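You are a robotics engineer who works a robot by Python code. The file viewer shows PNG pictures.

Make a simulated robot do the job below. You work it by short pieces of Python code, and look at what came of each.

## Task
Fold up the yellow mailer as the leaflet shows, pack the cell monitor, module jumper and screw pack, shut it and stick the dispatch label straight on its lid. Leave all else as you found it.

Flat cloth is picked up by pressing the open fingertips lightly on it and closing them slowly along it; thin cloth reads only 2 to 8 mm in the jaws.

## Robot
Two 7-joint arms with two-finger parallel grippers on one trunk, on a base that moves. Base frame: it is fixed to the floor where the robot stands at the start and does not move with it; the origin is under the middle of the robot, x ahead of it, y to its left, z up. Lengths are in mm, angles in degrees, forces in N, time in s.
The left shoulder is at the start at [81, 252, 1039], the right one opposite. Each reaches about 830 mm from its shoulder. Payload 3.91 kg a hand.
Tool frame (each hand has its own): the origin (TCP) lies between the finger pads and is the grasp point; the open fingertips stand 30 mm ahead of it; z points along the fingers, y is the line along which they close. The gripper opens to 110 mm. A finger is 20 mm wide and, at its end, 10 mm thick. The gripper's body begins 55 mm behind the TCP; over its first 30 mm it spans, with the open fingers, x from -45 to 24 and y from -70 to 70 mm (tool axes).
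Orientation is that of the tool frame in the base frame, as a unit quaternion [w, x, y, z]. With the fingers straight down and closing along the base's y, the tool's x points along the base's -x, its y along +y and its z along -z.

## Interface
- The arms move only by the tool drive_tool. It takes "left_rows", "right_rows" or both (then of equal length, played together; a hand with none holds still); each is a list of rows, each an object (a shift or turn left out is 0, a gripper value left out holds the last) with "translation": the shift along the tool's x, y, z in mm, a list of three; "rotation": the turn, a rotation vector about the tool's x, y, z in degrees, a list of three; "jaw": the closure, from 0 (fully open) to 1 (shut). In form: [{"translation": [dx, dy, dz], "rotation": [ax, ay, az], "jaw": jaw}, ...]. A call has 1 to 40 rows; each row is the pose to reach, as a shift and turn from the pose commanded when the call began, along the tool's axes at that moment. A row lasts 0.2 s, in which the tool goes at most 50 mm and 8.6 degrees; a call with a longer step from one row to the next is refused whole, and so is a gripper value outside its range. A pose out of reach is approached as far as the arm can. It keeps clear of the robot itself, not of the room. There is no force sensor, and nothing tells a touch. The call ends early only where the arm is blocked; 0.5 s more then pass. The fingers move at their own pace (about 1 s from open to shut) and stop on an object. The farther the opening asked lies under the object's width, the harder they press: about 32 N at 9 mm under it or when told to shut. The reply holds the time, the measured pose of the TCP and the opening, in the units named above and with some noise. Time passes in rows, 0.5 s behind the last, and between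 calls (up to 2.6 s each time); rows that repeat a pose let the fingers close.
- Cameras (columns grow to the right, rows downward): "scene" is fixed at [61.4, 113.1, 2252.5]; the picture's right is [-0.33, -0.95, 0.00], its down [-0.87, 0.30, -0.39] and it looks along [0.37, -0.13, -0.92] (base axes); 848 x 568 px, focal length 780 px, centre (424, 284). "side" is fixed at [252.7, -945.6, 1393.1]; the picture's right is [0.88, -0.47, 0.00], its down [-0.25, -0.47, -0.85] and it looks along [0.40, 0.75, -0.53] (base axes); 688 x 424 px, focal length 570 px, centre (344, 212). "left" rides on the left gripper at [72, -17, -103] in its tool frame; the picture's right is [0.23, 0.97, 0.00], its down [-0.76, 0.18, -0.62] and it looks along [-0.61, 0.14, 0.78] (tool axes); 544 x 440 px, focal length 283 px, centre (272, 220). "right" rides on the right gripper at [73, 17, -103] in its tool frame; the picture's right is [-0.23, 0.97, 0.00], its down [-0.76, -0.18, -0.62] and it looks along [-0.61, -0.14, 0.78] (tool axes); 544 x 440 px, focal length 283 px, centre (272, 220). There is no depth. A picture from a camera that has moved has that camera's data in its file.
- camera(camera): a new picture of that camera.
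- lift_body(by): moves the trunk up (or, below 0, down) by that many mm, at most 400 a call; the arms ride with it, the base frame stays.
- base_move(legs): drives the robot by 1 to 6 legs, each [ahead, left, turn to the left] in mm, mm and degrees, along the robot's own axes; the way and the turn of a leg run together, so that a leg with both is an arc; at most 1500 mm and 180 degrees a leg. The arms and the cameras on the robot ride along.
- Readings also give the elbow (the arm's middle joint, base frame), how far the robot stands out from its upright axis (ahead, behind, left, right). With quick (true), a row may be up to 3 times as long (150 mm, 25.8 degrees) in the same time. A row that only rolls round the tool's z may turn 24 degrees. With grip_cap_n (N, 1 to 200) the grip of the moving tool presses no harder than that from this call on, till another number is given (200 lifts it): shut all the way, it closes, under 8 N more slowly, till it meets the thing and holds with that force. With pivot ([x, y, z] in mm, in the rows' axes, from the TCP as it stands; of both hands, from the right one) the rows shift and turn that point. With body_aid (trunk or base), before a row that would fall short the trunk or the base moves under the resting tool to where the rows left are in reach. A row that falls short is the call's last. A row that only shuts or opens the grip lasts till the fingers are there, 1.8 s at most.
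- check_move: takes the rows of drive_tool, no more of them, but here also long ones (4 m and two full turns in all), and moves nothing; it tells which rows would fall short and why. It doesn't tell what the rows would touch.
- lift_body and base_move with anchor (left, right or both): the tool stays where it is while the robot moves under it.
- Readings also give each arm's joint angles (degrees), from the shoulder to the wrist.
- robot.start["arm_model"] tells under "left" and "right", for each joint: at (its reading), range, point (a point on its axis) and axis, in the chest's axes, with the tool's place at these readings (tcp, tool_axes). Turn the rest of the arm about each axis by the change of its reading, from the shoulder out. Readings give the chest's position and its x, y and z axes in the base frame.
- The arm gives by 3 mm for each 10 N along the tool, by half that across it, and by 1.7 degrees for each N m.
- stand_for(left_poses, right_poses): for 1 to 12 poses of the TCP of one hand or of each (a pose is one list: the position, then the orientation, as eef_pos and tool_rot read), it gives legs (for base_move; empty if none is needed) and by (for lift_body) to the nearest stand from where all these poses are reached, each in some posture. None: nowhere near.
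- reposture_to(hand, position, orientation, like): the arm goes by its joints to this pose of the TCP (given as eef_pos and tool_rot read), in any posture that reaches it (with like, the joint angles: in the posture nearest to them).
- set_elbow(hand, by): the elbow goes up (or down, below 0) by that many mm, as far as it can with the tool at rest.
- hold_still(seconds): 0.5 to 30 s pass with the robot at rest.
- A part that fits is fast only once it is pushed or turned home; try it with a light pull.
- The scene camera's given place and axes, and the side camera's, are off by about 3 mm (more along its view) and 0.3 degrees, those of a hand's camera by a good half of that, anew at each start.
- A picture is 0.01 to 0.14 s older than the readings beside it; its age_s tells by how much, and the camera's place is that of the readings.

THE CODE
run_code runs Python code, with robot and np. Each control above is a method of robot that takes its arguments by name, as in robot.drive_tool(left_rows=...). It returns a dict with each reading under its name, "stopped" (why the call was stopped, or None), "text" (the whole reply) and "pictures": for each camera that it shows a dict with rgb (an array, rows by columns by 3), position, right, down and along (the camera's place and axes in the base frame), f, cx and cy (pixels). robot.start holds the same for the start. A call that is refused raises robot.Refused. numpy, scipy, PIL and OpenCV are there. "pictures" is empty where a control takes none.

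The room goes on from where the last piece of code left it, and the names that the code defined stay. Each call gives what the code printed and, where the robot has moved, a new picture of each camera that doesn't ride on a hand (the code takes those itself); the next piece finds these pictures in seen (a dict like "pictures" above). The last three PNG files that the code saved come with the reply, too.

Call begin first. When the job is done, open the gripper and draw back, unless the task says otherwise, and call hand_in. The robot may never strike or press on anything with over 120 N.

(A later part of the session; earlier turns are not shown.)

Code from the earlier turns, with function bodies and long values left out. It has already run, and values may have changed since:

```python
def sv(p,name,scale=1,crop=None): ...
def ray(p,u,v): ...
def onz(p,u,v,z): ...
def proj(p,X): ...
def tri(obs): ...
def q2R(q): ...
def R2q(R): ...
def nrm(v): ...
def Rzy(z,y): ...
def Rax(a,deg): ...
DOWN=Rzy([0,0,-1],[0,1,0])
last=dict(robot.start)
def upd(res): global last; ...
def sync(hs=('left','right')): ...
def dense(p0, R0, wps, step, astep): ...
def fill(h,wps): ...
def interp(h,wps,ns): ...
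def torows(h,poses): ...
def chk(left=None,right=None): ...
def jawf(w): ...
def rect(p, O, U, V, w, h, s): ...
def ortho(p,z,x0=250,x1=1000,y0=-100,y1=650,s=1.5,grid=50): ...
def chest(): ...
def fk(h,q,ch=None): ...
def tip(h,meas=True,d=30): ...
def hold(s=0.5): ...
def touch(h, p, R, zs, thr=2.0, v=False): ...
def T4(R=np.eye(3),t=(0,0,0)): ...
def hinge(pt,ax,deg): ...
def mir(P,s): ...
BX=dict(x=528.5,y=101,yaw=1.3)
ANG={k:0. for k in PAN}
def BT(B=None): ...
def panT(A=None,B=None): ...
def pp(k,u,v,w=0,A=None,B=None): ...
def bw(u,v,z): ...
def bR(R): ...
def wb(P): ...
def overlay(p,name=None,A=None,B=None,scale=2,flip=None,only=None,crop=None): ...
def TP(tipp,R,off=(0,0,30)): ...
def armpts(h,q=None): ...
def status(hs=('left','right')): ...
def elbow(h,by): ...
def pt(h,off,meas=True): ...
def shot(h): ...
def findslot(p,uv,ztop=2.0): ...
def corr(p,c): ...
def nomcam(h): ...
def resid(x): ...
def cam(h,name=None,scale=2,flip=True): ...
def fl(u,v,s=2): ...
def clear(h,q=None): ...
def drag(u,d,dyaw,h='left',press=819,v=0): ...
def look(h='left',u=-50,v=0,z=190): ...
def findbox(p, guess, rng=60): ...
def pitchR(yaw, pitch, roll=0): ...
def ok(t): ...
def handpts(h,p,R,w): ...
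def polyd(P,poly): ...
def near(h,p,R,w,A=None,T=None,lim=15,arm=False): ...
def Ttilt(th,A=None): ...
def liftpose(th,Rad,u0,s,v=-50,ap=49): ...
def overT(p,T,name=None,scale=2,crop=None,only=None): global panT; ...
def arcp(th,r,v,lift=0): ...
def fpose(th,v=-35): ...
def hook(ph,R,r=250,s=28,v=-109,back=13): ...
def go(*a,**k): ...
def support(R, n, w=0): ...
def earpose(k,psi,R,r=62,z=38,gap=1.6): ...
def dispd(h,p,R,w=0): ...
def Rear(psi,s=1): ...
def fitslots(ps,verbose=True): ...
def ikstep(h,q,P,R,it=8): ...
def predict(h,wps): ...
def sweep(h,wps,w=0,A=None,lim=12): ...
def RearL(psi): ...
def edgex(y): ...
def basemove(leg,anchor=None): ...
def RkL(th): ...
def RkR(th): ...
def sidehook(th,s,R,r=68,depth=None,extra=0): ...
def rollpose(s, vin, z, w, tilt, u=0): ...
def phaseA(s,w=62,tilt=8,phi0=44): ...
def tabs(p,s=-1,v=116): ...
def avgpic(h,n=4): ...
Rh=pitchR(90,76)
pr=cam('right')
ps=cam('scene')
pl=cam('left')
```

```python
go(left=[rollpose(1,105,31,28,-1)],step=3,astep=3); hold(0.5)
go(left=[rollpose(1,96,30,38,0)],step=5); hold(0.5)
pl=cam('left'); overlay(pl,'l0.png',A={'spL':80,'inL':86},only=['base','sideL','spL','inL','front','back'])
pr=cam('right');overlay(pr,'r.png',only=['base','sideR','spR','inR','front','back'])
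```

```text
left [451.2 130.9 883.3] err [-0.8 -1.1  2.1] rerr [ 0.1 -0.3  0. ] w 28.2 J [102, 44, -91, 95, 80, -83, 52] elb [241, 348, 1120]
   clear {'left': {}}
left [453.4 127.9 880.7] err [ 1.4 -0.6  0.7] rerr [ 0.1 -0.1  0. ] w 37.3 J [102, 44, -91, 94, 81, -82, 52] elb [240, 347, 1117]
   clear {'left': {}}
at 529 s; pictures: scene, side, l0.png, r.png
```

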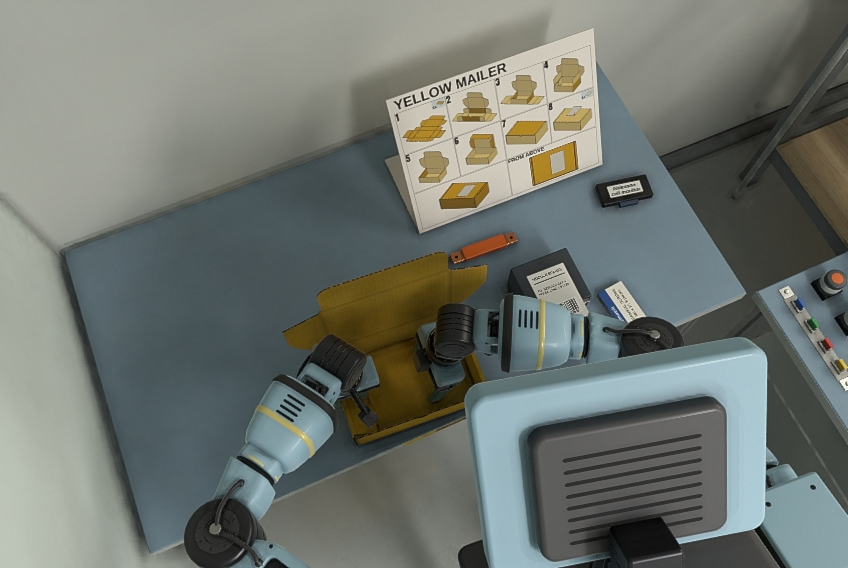

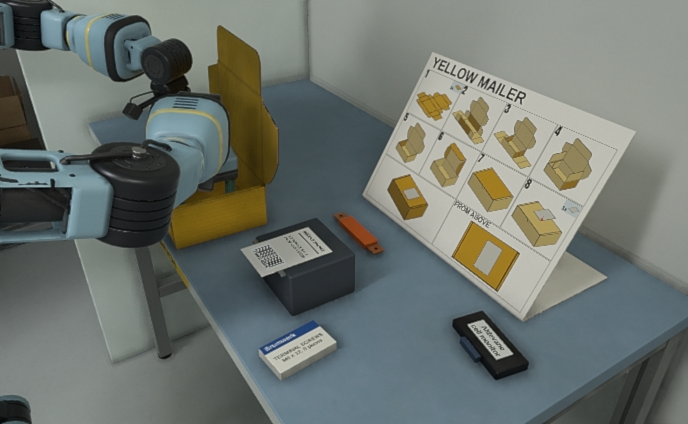

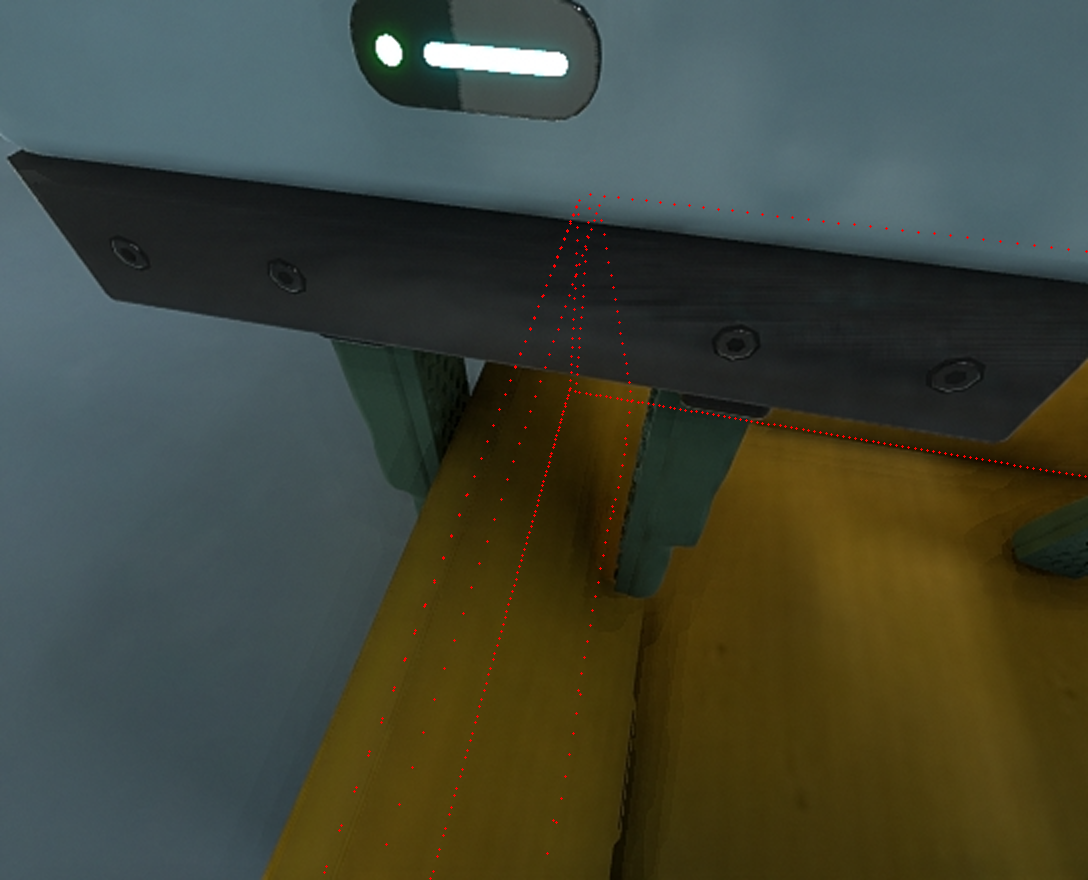

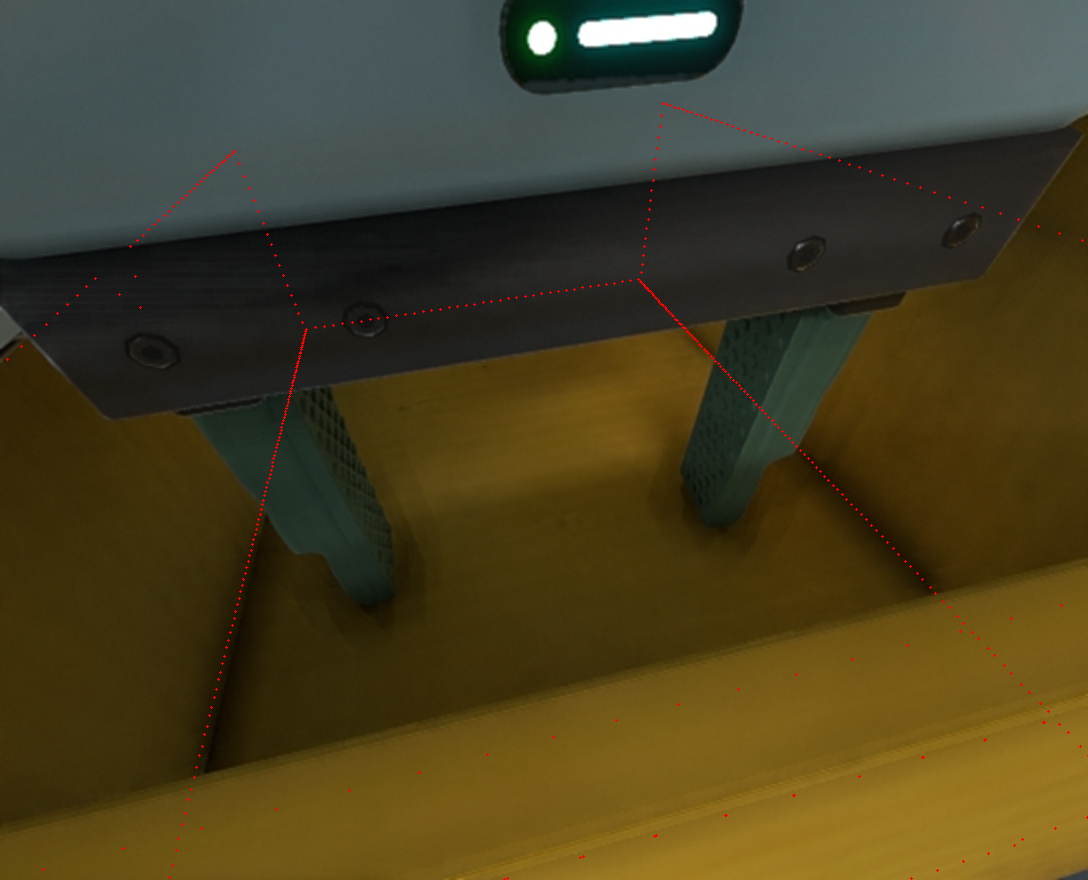

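```python
BX['y']+=1.0
go(left=[rollpose(1,91,22,41,0),rollpose(1,88,14,43,0)],step=4); hold(0.5)
for p in [(99,15,29,0),(108,17,16,0),(114,18,10,0),(119,18,4,0)]:
    go(left=[rollpose(1,*p)],step=3,astep=3); hold(0.6); print(p,wb(tip('left')))
status()
pl=cam('left'); overlay(pl,'l.png',A={'spL':90,'inL':90},only=['base','sideL','spL','inL','front','back'])
```

```text
left [452.3 122.2 865.2] err [ 0.2 -1.8  1.2] rerr [ 0.  -0.2  0. ] w 42.7 J [101, 43, -92, 94, 80, -80, 53] elb [247, 342, 1111]
   clear {'left': {}}
left [452.3 129.1 864.7] err [ 0.3  1.1 -0.3] rerr [ 0.  -0.2  0.2] w 30.6 J [100, 43, -92, 94, 80, -80, 52] elb [240, 347, 1110]
   clear {'left': {}}
(99, 15, 29, 0) [  0.4 114.6  14.7]
left [451.8 130.9 865.8] err [-0.2  0.4 -1.2] rerr [-0.8 -0.   0.3] w 23.4 J [100, 44, -92, 94, 80, -80, 51] elb [240, 352, 1115]
   clear {'left': {}}
(108, 17, 16, 0) [ -1.4 118.2  15.5]
left [450.8 134.  867.7] err [-1.2  0.5 -0.3] rerr [-0.7 -0.   0.2] w 16.5 J [100, 44, -92, 94, 81, -80, 51] elb [238, 352, 1115]
   clear {'left': {}}
(114, 18, 10, 0) [ -1.2 119.2  17.7]
left [451.3 136.2 868.6] err [-0.7  0.7  0.6] rerr [-0.1 -0.3  0.3] w 9.9 J [101, 44, -92, 94, 80, -80, 51] elb [239, 352, 1117]
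   clear {'left': {}}
(119, 18, 4, 0) [ -0.5 121.9  18.6]
left [451.3 136.4 868.6] err [-0.7  0.9  0.6] rerr [ 0.  -0.3  0.3] w 9.6 J [101, 44, -92, 94, 80, -80, 51] elb [239, 352, 1117]
right [452.8 -27.3 854.3] err [ 1.6 -1.3  6.7] rerr [-0.3 -0.1  0.1] w 80.0 J [95, 1, -86, 67, 78, -74, -26] elb [302, -340, 1068]
   clear {'left': {}, 'right': {}}
at 537 s; pictures: scene, side, l.png
```

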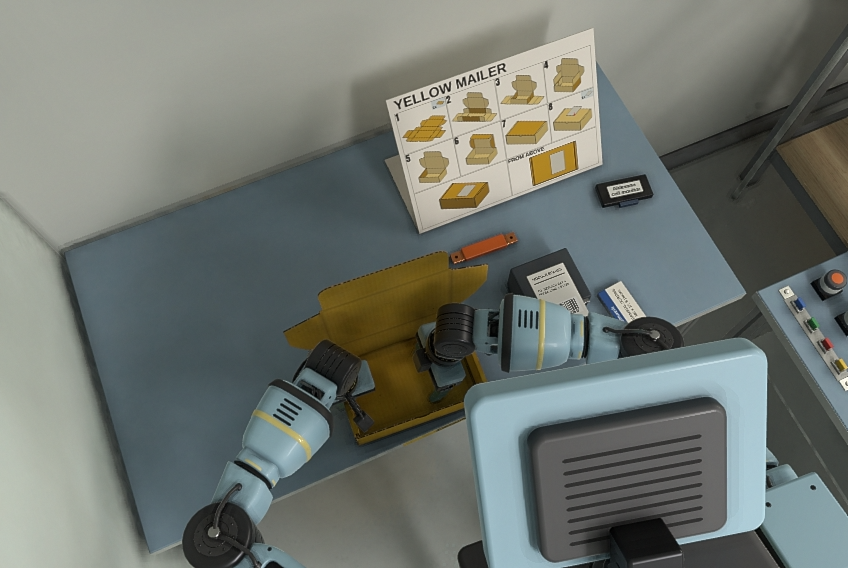

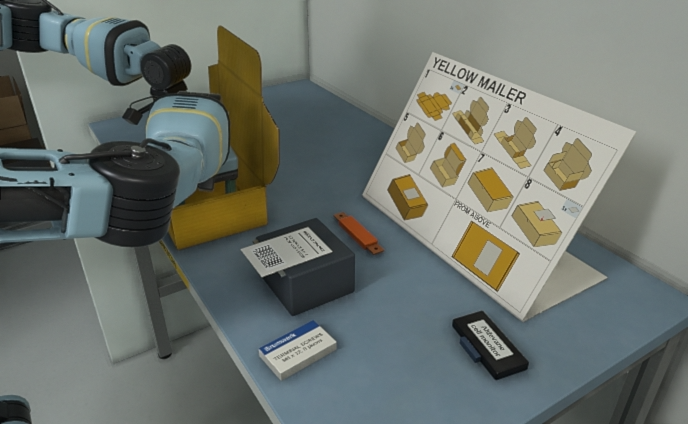

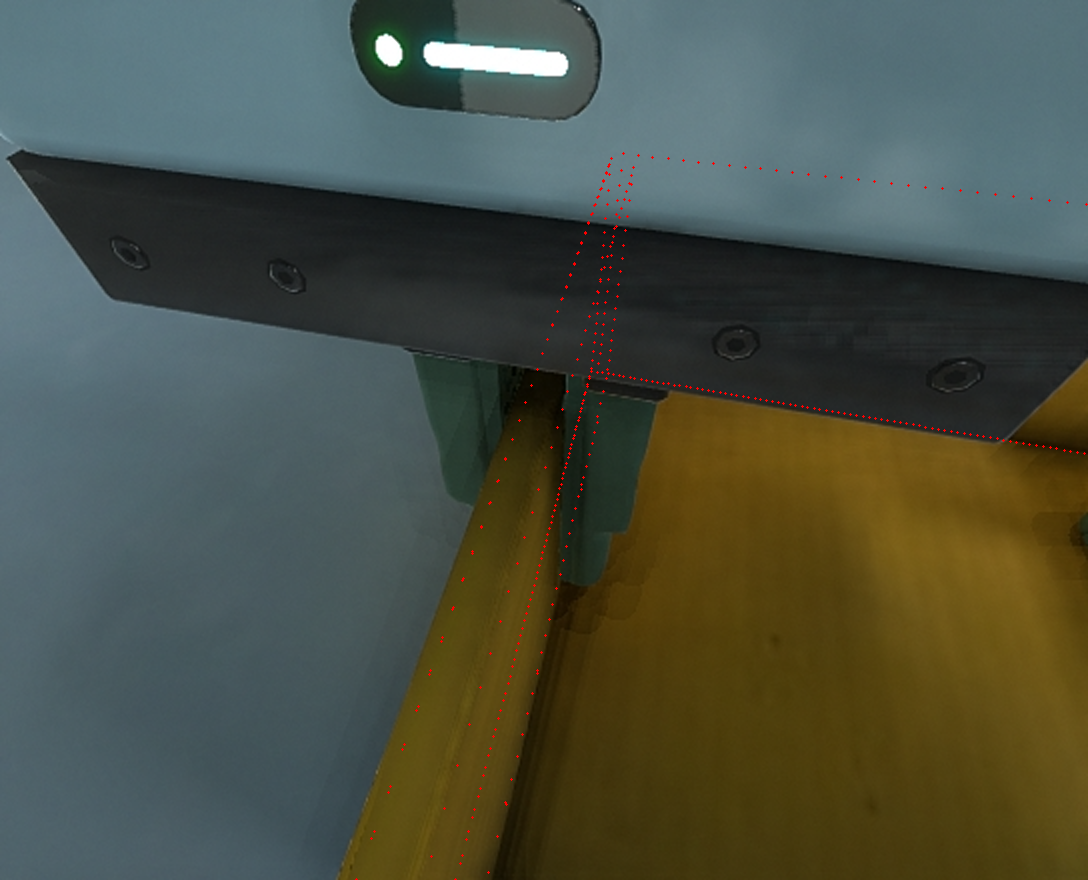

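```python
for p in [(117,16,14,-4),(118,14,18,-8),(120,11,15,-8),(122,10,15,-8)]:
    go(left=[rollpose(1,*p)],step=4,astep=3); hold(0.5); print(p,wb(tip('left')))
pl=cam('left','l0.png')
for p in [(117,12,20,-8),(112,13,26,-8),(104,14,42,-8)]:
    go(left=[rollpose(1,*p)],step=4,astep=4); hold(0.5)
pl=cam('left','l.png')
```

```text
left [451.4 136.8 866.8] err [-0.6  0.4  0.4] rerr [ 0.1 -0.2  0. ] w 15.1 J [101, 43, -93, 94, 78, -83, 53] elb [243, 345, 1116]
   clear {'left': {}}
(117, 16, 14, -4) [ -0.3 124.3  16.9]
left [450.2 137.1 864.4] err [-1.8 -0.2 -0.6] rerr [-0.1 -0.3 -0.1] w 18.8 J [102, 41, -94, 93, 76, -85, 55] elb [247, 334, 1118]
   clear {'left': {}}
(118, 14, 18, -8) [ -1.6 126.6  14.7]
left [450.1 136.9 864.1] err [-1.9 -0.9  2.3] rerr [-0.9 -0.4  0. ] w 17.0 J [102, 41, -94, 93, 76, -85, 54] elb [247, 337, 1117]
   clear {'left': {}}
(120, 11, 15, -8) [ -1.7 126.   14.3]
left [450.2 137.  863.9] err [-1.7 -2.8  3.1] rerr [-1.1 -0.4 -0.1] w 16.9 J [102, 42, -94, 93, 76, -84, 54] elb [247, 335, 1115]
   clear {'left': {}}
(122, 10, 15, -8) [ -0.2 126.5  16.7]
left [451.5 137.8 863.1] err [-0.5  0.5  0. ] rerr [ 0.  -0.3 -0.1] w 19.9 J [102, 41, -94, 93, 76, -85, 55] elb [248, 334, 1116]
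   clear {'left': {}}
left [452.2 134.  866. ] err [ 0.2 -1.2  1.5] rerr [ 0.1 -0.3 -0.1] w 26.2 J [102, 41, -94, 93, 76, -85, 55] elb [251, 334, 1115]
   clear {'left': {}}
left [453.7 134.8 867.3] err [ 1.7 -0.4  0.7] rerr [ 0.1 -0.3 -0.1] w 42.1 J [102, 41, -94, 93, 76, -86, 55] elb [251, 334, 1115]
   clear {'left': {}}
at 545 s; pictures: scene, side, l0.png, l.png
```

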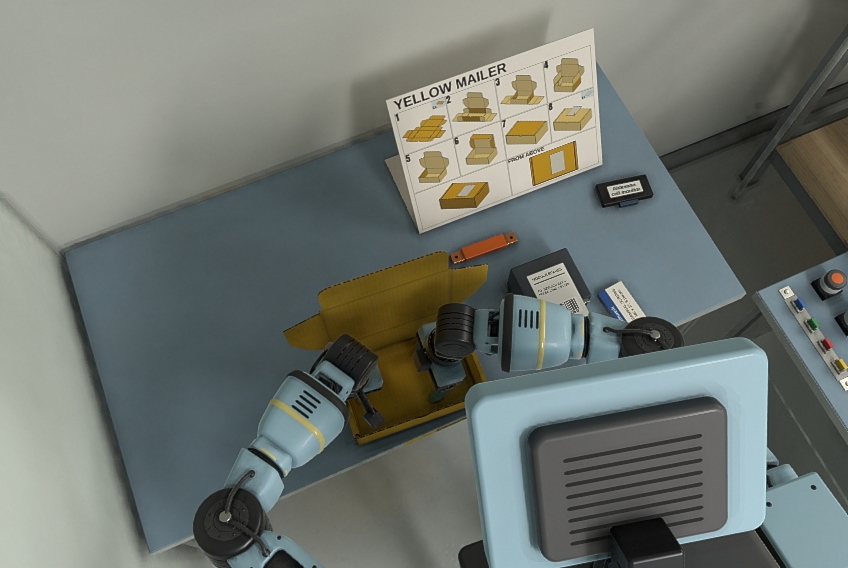

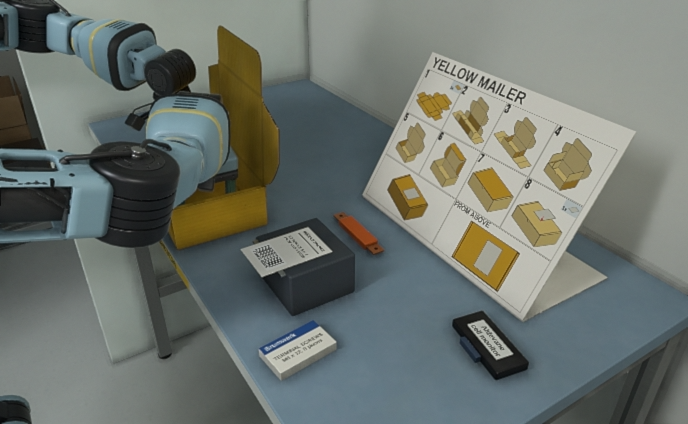

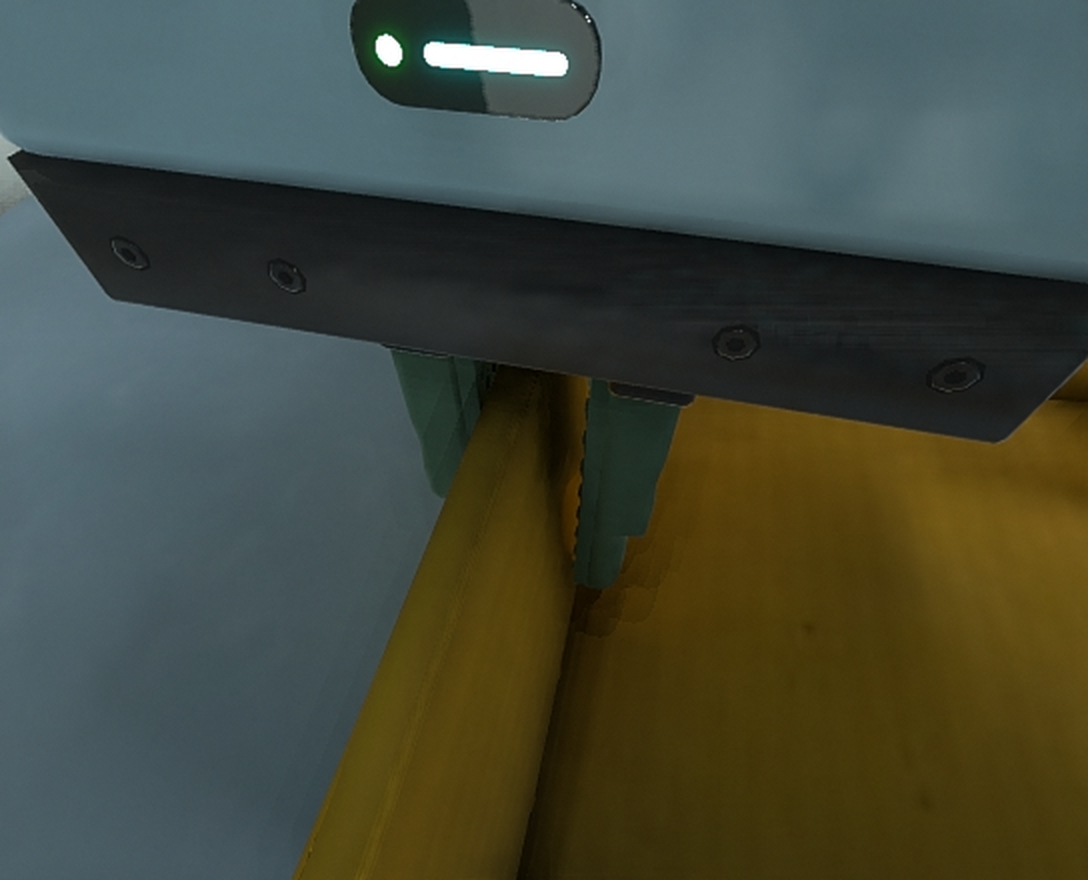

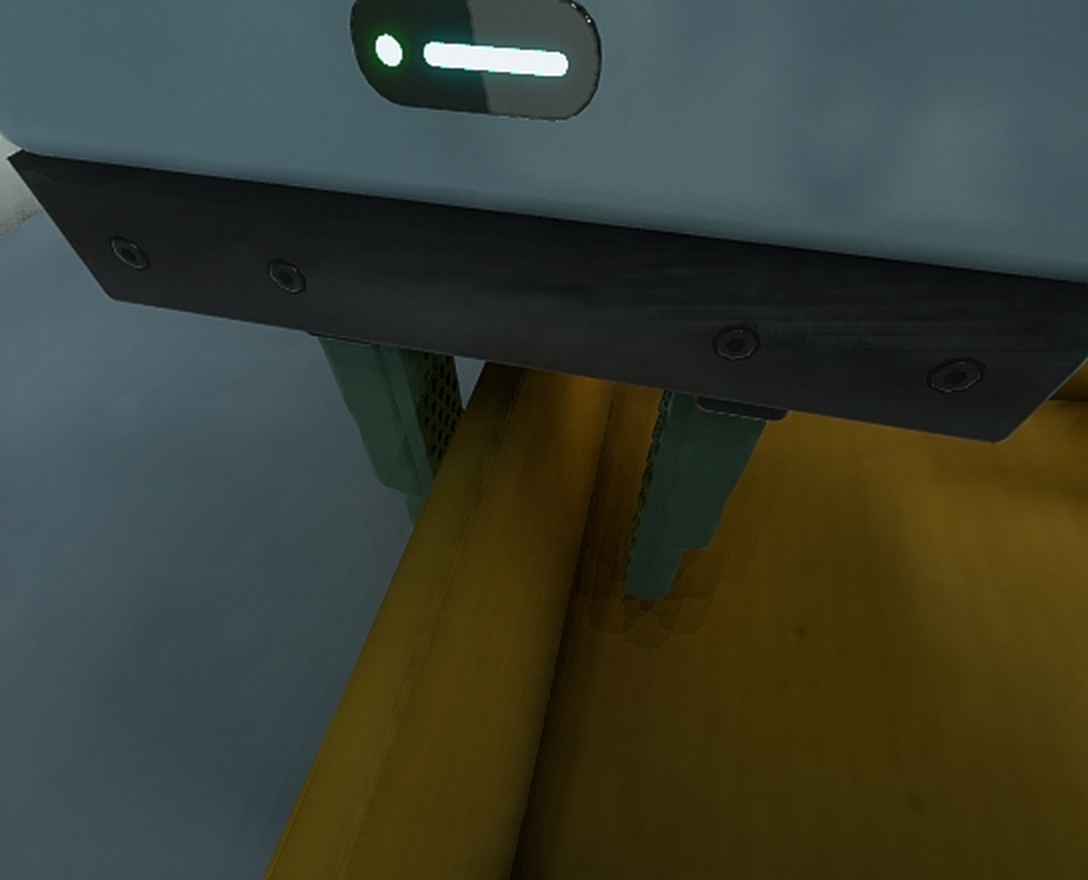

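```python
ANG.update(spL=90,inL=90)
go(left=[rollpose(1,98,30,50,0),rollpose(1,98,120,50,0)],step=15)
pl=cam('left'); overlay(pl,'l.png',only=['base','sideL','spL','inL','front','back'])
Rv2=pitchR(90,64)
wr=[(TP(bw(-2,-35,25),Rh),Rh,jawf(80)),(TP(bw(-3,30,25),Rv2),Rv2,jawf(90))]
print(sweep('right',wr,90))
go(right=wr,step=15)
pr=avgpic('right'); overlay(pr,'r.png',only=['base','sideL','spL','inL','front','back']); sv(tabs(pr,1),'a.png',1)
```

```text
left [449.6 136.1 970.7] err [-2.4 -1.4  0.7] rerr [ 0.  -0.3  0. ] w 50.1 J [109, 46, -86, 98, 87, -91, 52] elb [237, 360, 1155]
   clear {'left': {}}
{'fing-base': 1}
right [448.5  31.  874. ] err [-1.2 -0.4  2. ] rerr [-0.4 -0.  -0. ] w 90.1 J [92, -3, -81, 64, 78, -67, -28] elb [294, -317, 1056]
   clear {'right': {}}
at 549 s; pictures: scene, side, l.png, r.png, a.png
```

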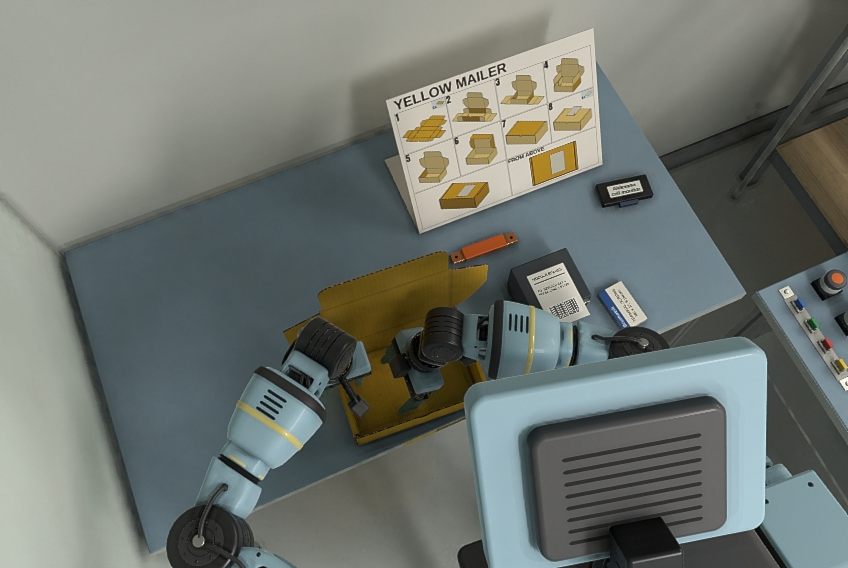

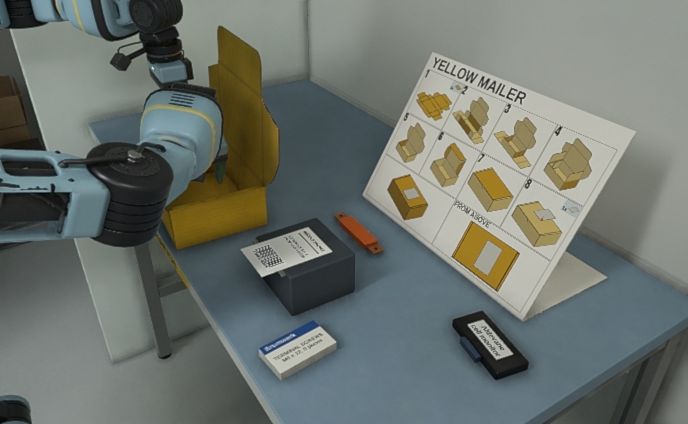

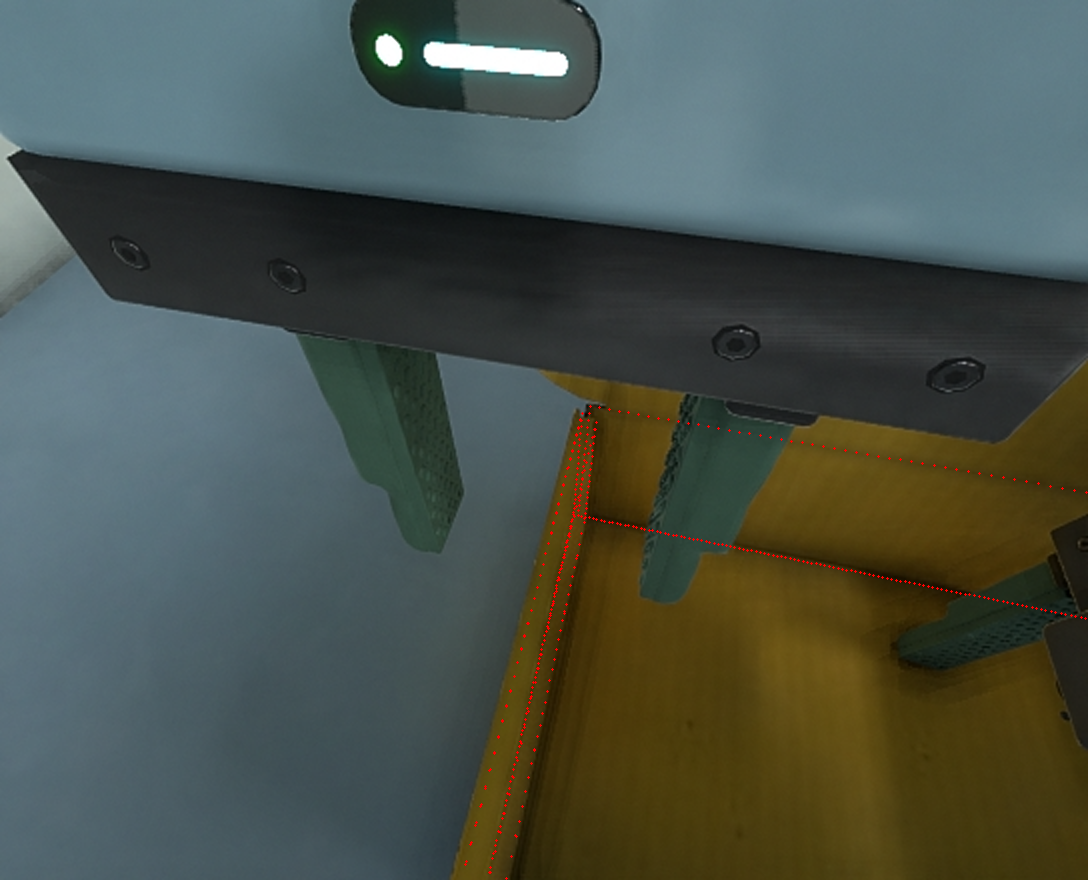

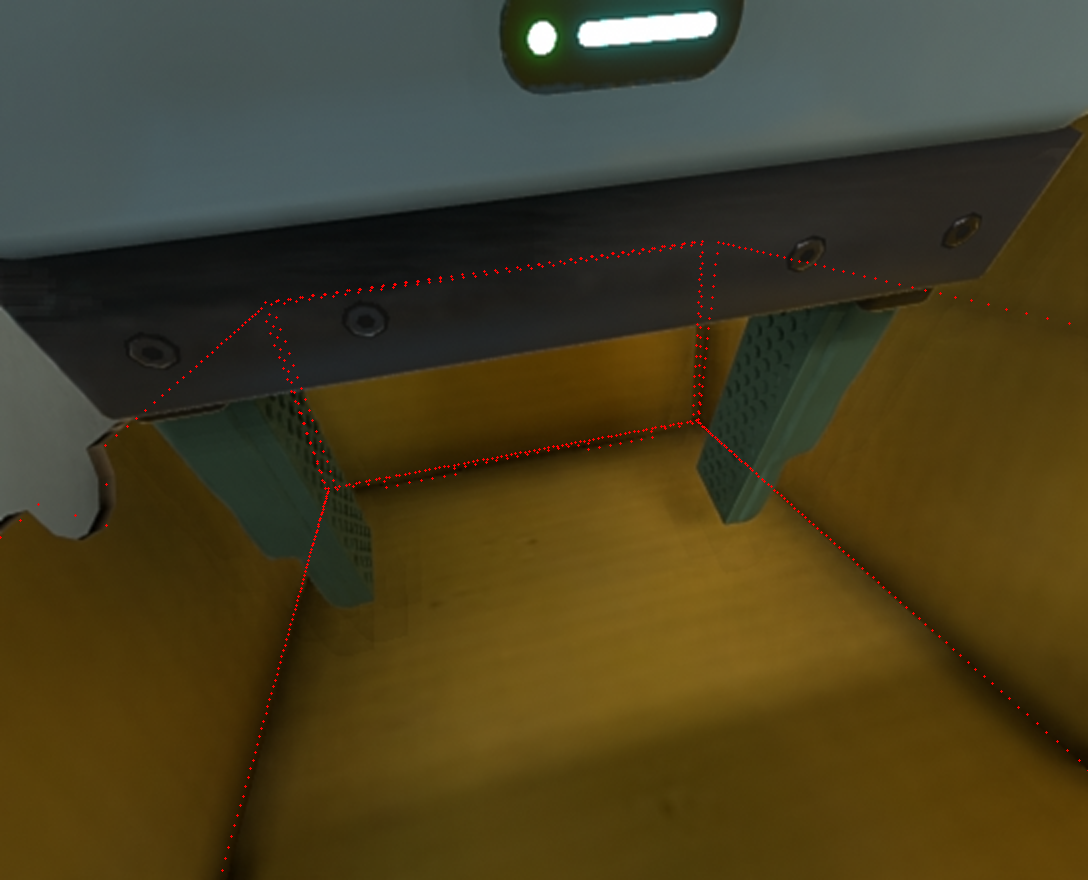

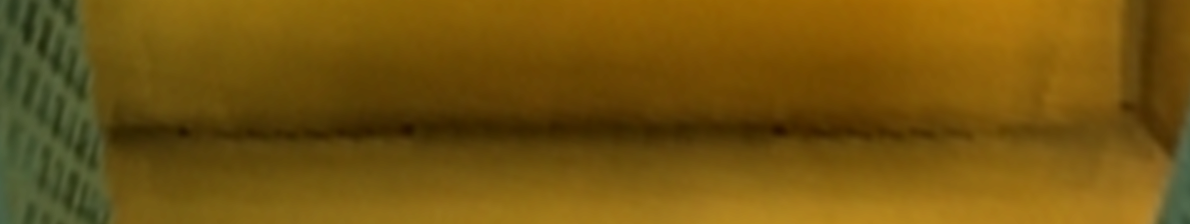

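```python
Rd=bR(DOWN)
go(left=[(TP(bw(0,119,105),Rd),Rd,1.0)]); hold(0.5)
S=[tabs(avgpic('right'),1)]
go(left=[(TP(bw(0,119,75),Rd),Rd,1.0)],step=5); hold(0.5); print(wb(tip('left')))
go(left=[(TP(bw(0,119,110),Rd),Rd,1.0)],step=10)
S.append(tabs(avgpic('right'),1))
# right hand out, left hand in to look at the right tabs
wr=[(TP(bw(-8,10,130),Rv2),Rv2,jawf(90)),(TP(bw(-40,-200,200),Rd),Rd,jawf(90))]
print(sweep('right',wr,90),predict('right',wr))
go(right=wr)
Rv_=pitchR(-90,64)
wl=[(TP(bw(-10,100,140),Rd),Rd,jawf(90)),(TP(bw(-8,-20,130),Rv_),Rv_,jawf(90)),(TP(bw(-3,-30,25),Rv_),Rv_,jawf(90))]
print(sweep('left',wl,90),predict('left',wl))
go(left=wl)
pl=avgpic('left'); S.append(tabs(pl)); overlay(pl,'l.png',only=['base','sideR','spR','inR','front','back'])
sv(np.vstack(S),'a.png',1)
```

```text
left [450.7 130.7 956.1] err [-1.3 -2.8  1.1] rerr [ 0.  -0.3  0.2] w 0.3 J [109, 46, -89, 98, 87, -89, 53] elb [239, 356, 1155]
   clear {'left': {}}
left [451.4 132.5 929.8] err [-0.6 -1.   4.8] rerr [-0.1 -0.3  0. ] w 0.3 J [106, 45, -89, 97, 84, -86, 52] elb [237, 355, 1142]
   clear {'left': {}}
[ -0.9 116.7  79.5]
left [451.6 132.3 962. ] err [-0.4 -1.2  2. ] rerr [ 0.  -0.3  0. ] w 0.3 J [109, 46, -87, 98, 87, -90, 53] elb [238, 355, 1157]
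   clear {'left': {}}
{} ({}, [110, 22, -74, 97, 89, -105, 74], array([ 303., -463., 1162.]))
right [ 414.9 -186.3 1049.8] err [ 0.6 -0.6 -0.2] rerr [-0.2 -0.1 -0.1] w 90.1 J [114, 23, -80, 97, 92, -101, 74] elb [301, -470, 1184]
   clear {'right': {}}
{} ({}, [93, 37, -84, 92, 90, -63, -39], array([ 252.,  316., 1081.]))
left [449.1  -4.  874.3] err [-0.9 -1.7  2.3] rerr [ 0.1 -0.3 -0.1] w 89.7 J [93, 37, -83, 93, 89, -64, -38] elb [254, 313, 1078]
   clear {'left': {}}
at 563 s; pictures: scene, side, l.png, a.png
```

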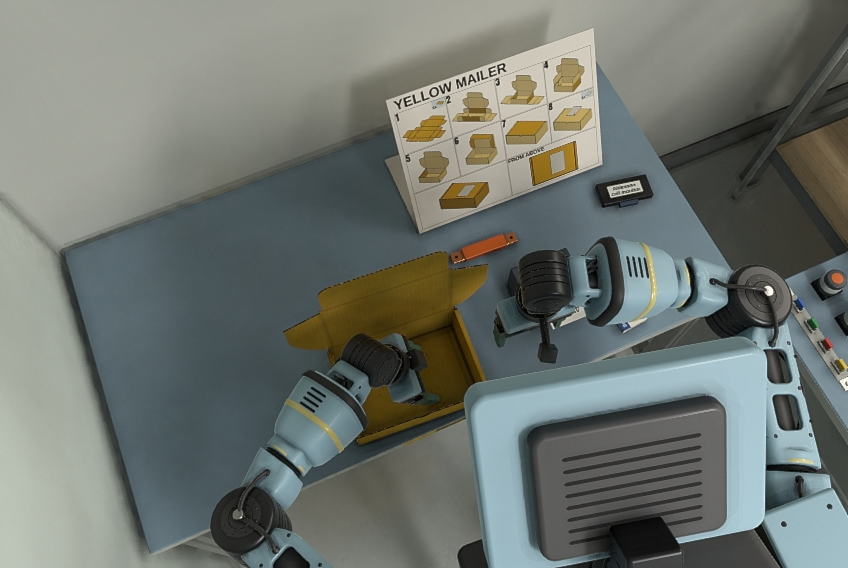

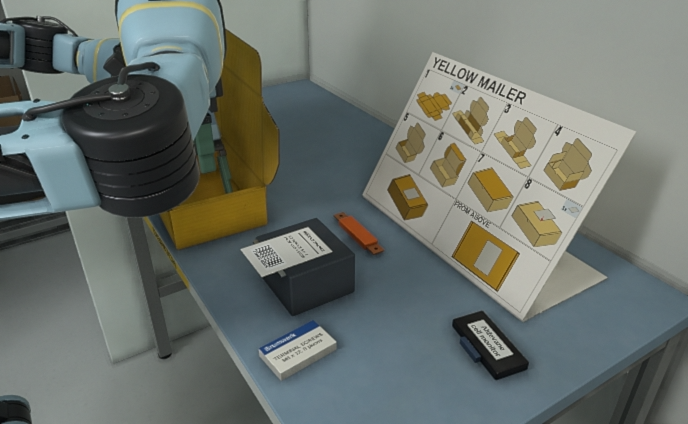

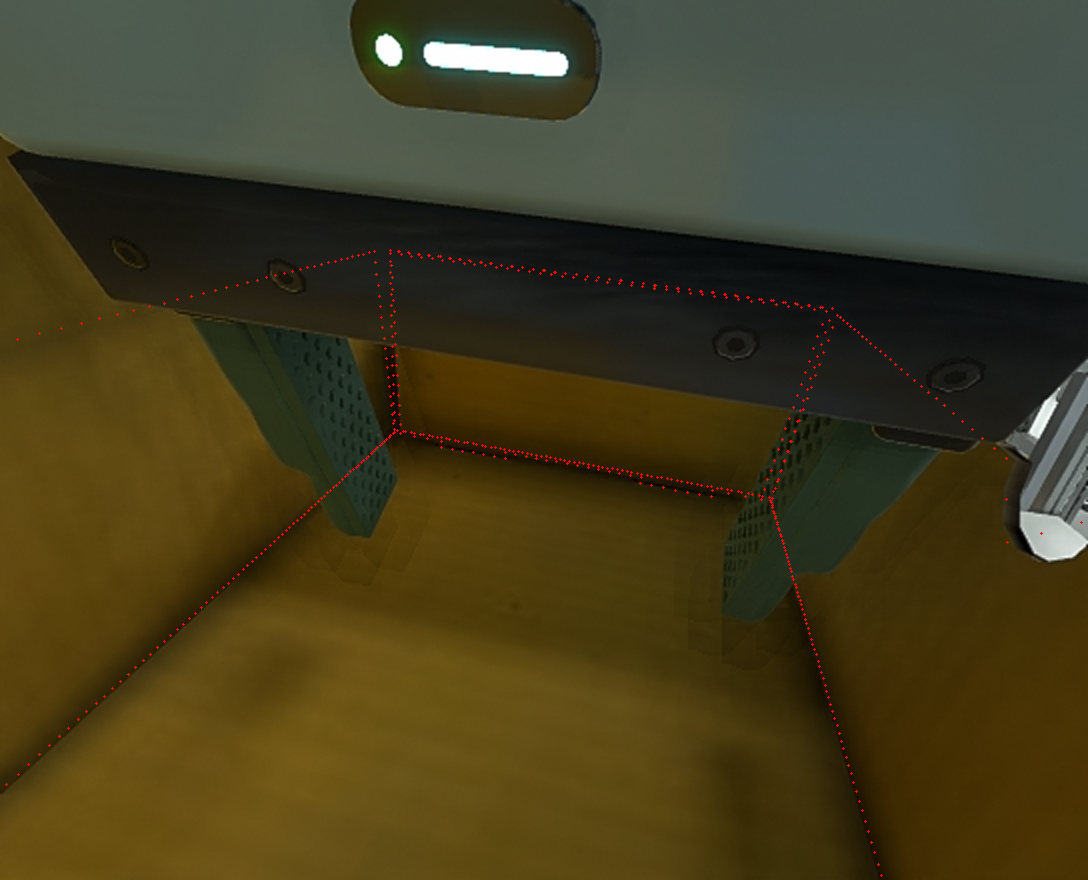

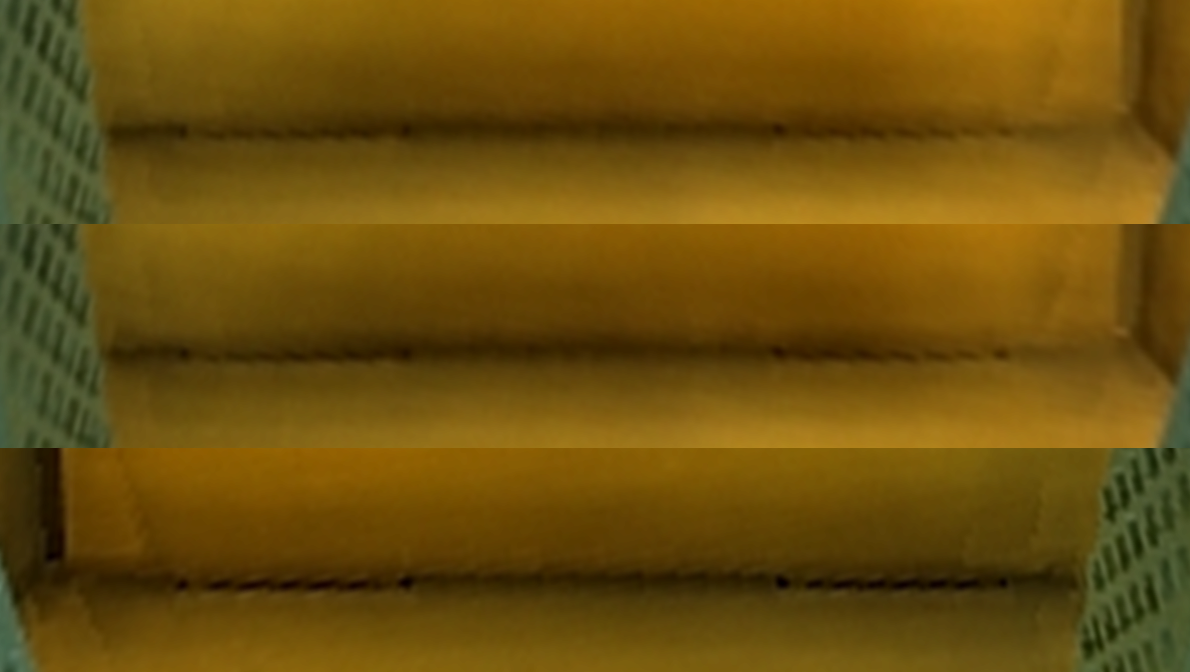

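```python
S=[tabs(avgpic('left'))]
go(right=[(TP(bw(0,-135,125),Rd),Rd,1.0),(TP(bw(0,-113,90),Rd),Rd,1.0)])
go(right=[(TP(bw(0,-113,74),Rd),Rd,1.0)],step=5); hold(0.5); print(wb(tip('right')))
S.append(tabs(avgpic('left')))
go(right=[(TP(bw(0,-113,110),Rd),Rd,1.0)],step=10)
S.append(tabs(avgpic('left')))
sv(np.vstack(S),'a.png',1)
```

```text
right [453.2 -98.3 942.4] err [-0.5  0.2  2.4] rerr [-0.1 -0.2  0. ] w 0.1 J [105, 7, -86, 76, 82, -91, 69] elb [314, -374, 1131]
   clear {'right': {}}
right [454.5 -98.1 929.4] err [0.8 0.4 5.4] rerr [-0.1 -0.5  0. ] w 0.1 J [104, 7, -87, 76, 81, -90, 68] elb [315, -373, 1125]
   clear {'right': {}}
[   1.1 -112.6   79.3]
right [455.3 -97.7 960.7] err [1.6 0.8 0.7] rerr [-0.1 -0.2  0.2] w 0.1 J [107, 7, -85, 76, 82, -93, 69] elb [316, -374, 1138]
   clear {'right': {}}
at 567 s; pictures: scene, side, a.png
```

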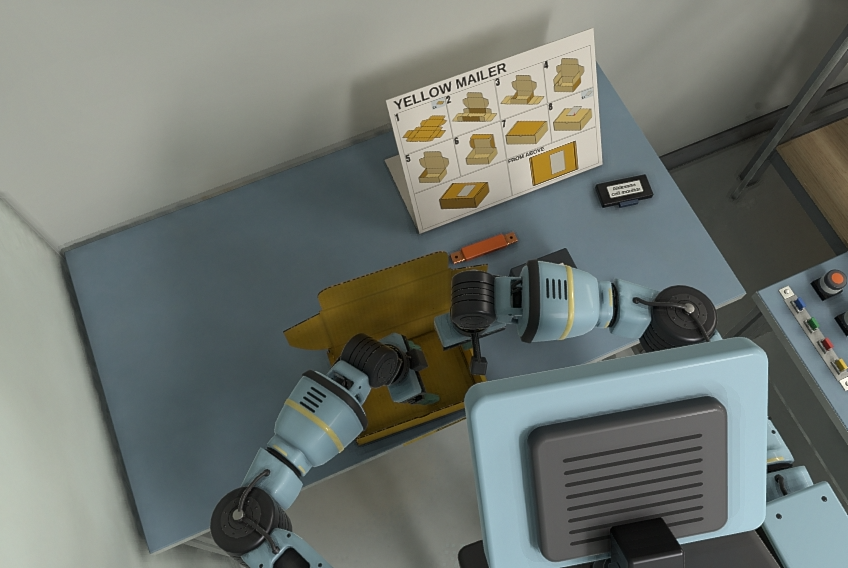

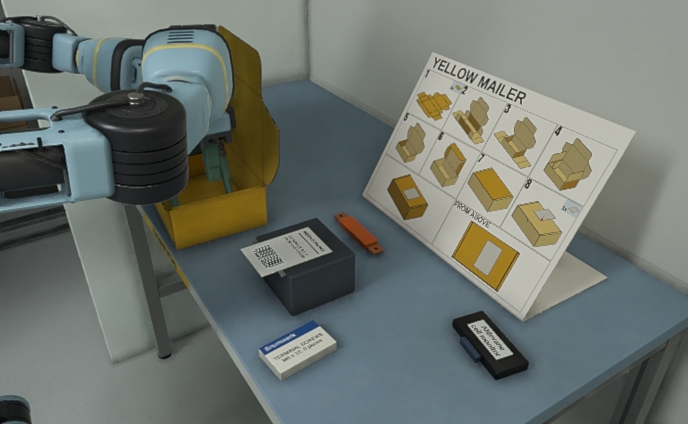

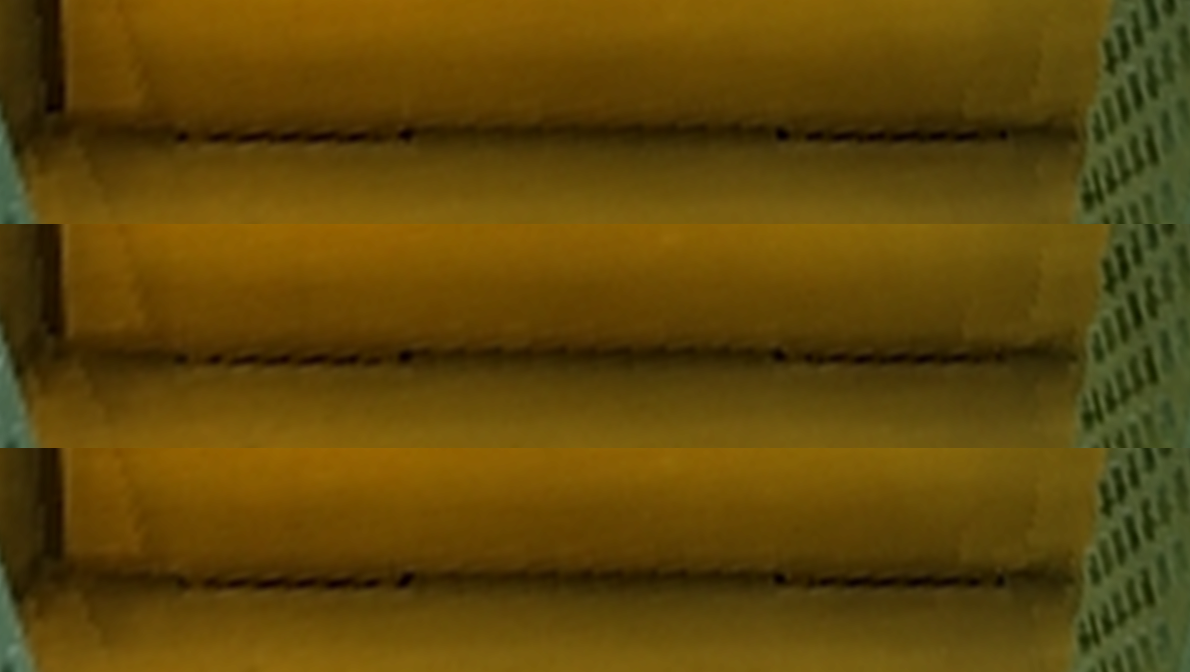

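```python
wl=[(TP(bw(-8,-20,130),Rv_),Rv_,jawf(90)),(TP(bw(-90,200,220),Rd),Rd,jawf(90))]
print(sweep('left',wl,90),predict('left',wl))
go(left=wl)
print({k:v for k,v in last.items() if k not in('pictures','text')})
from scipy.spatial.transform import Rotation as Rot
def quat(R):
    q=Rot.from_matrix(R).as_quat(); return [float(q[3]),float(q[0]),float(q[1]),float(q[2])]
Rg=pitchR(90,90)
for P in [(685,-540,853),(665,-222,853),(455,-430,853)]:
    print(P,robot.stand_for(right_poses=[list(map(float,P))+quat(Rg),[P[0],P[1],P[2]+120.]+quat(Rg)])['text'])
ps=cam('scene'); sv(ortho(ps,830,340,800,-680,-100,2),'o.png',1)
```

```text
{} ({'lwall': 38}, [119, 65, -81, 115, 98, -102, 52], array([ 150.,  429., 1194.]))
left [ 360.7  214.2 1071.3] err [-0.7  0.3  1.3] rerr [-0.3 -0.2  0.3] w 89.7 J [121, 66, -81, 116, 99, -102, 52] elb [149, 430, 1194]
   clear {'left': {'lwall': 38}}
{'stopped': None, 'time_s': 571.0, 'left_eef_pos': [360.7, 214.2, 1071.3], 'left_tool_rot': [0.002, -0.006, 1.0, -0.003], 'left_gripper_width': 89.7, 'left_joint angles': [120.7, 65.6, -81.4, 115.7, 99.4, -101.8, 52.0], 'left_elbow': [148.6, 430.5, 1194.3], 'right_eef_pos': [455.1, -97.9, 960.8], 'right_tool_rot': [0.001, -0.005, 1.0, -0.001], 'right_gripper_width': 0.1, 'right_joint angles': [108.5, 7.0, -85.4, 77.0, 83.9, -92.7, 69.1], 'right_elbow': [317.0, -374.5, 1138.0], 'trunk travel left (down, up)': [-432.0, 82.0], 'robot x, y, heading': [-67.3, -115.6, 0.2], 'stands out': [571.0, 280.0, 613.0, 327.0], 'chest position': [-33.8, -113.2, 1174.6], 'chest axes': [[0.9157, -0.0001, -0.4019], [0.0001, 1.0, -0.0001], [0.4019, 0.0001, 0.9157]], 'arm_model': {'left': {'at': [131.79, 7.63, -64.82, 94.67, 101.15, -115.17, 91.36], 'range': [[-66.0, 170.0], [-23.0, 147.0], [-147.0, 147.0], [2.0, 144.0],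 [-164.0, 164.0], [-115.0, 115.0], [-172.0, 172.0]], 'point': [[20.0, 182.0, 0.0], [20.0, 252.0, 0.0], [93.8, 265.3, 65.9], [260.1, 269.3, 231.7], [256.8, 182.1, 286.1], [203.9, -6.9, 357.6], [234.4, -6.9, 311.8]], 'axis': [[0.0, -1.0, 0.0], [-0.6664, 0.0, 0.7456], [-0.739, -0.1328, -0.6605], [0.6452, -0.4216, -0.6371], [0.2534, 0.9048, -0.3422], [-0.8319, 0.0233, -0.5544], [-0.5546, 0.0, 0.8322]], 'slides': [False, False, False, False, False, False, False], 'tcp': [309.3, -6.9, 199.5], 'tool_axes': [[-0.8322, -0.0004, -0.5546], [-0.0003, 1.0, -0.0002], [0.5546, 0.0, -0.8322]]}, 'right': {'at': [132.85, 66.99, -57.49, 134.33, 123.6, -115.17, 76.08], 'range': [[-66.0, 170.0], [-23.0, 147.0], [-147.0, 147.0], [2.0, 144.0], [-164.0, 164.0], [-115.0, 115.0], [-172.0, 172.0]], 'point': [[20.0, -182.0, 0.0], [20.0, -252.0, 0.0], [48.6, -343.9, 26.5], [121.5, -548.4, 116.1], [126.5, -474.9, 187.7], [115.1, -291.3, 286.7], [145.7, -291.3, 240.9]], 'axis': [[0.0, -1.0, 0.0], [0.6801, 0.0, -0.7332], [0.2866, -0.9204, 0.2658], [-0.9362, -0.2101, 0.2818], [-0.0546, 0.879, 0.4738], [0.8073, -0.2404, 0.539], [0.5551, -0.001, -0.8318]], 'slides': [False, False, False, False, False, False, False], 'tcp': [220.6, -291.4, 128.7], 'tool_axes': [[-0.8318, -0.0002, -0.5551], [0.0004, 1.0, -0.0009], [0.5551, -0.001, -0.8318]]}}, "right joints allow a turn about the tool's z of": [100.0, -240.0], "left joints allow a turn about the tool's z of": [220.0, -120.0], 'left hand out of reach, approached as far as the arm can': 'row 2 (row 2: joint 4 at its end (1 is at the shoulder); short by 11.0 mm and 0.0 degrees)', 'right hand out of reach, approached as far as the arm can': "row 16 (row 16: the arm would meet the robot's body; short by 29.0 mm and 0.0 degrees)"}
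(685, -540, 853) legs: [[225.0, -75.0, 0.0]]
by: 0.0
(665, -222, 853) legs: [[225.0, 0.0, 0.0]]
by: 0.0
(455, -430, 853) legs: []
by: 0.0
at 571 s; pictures: scene, side, o.png
```

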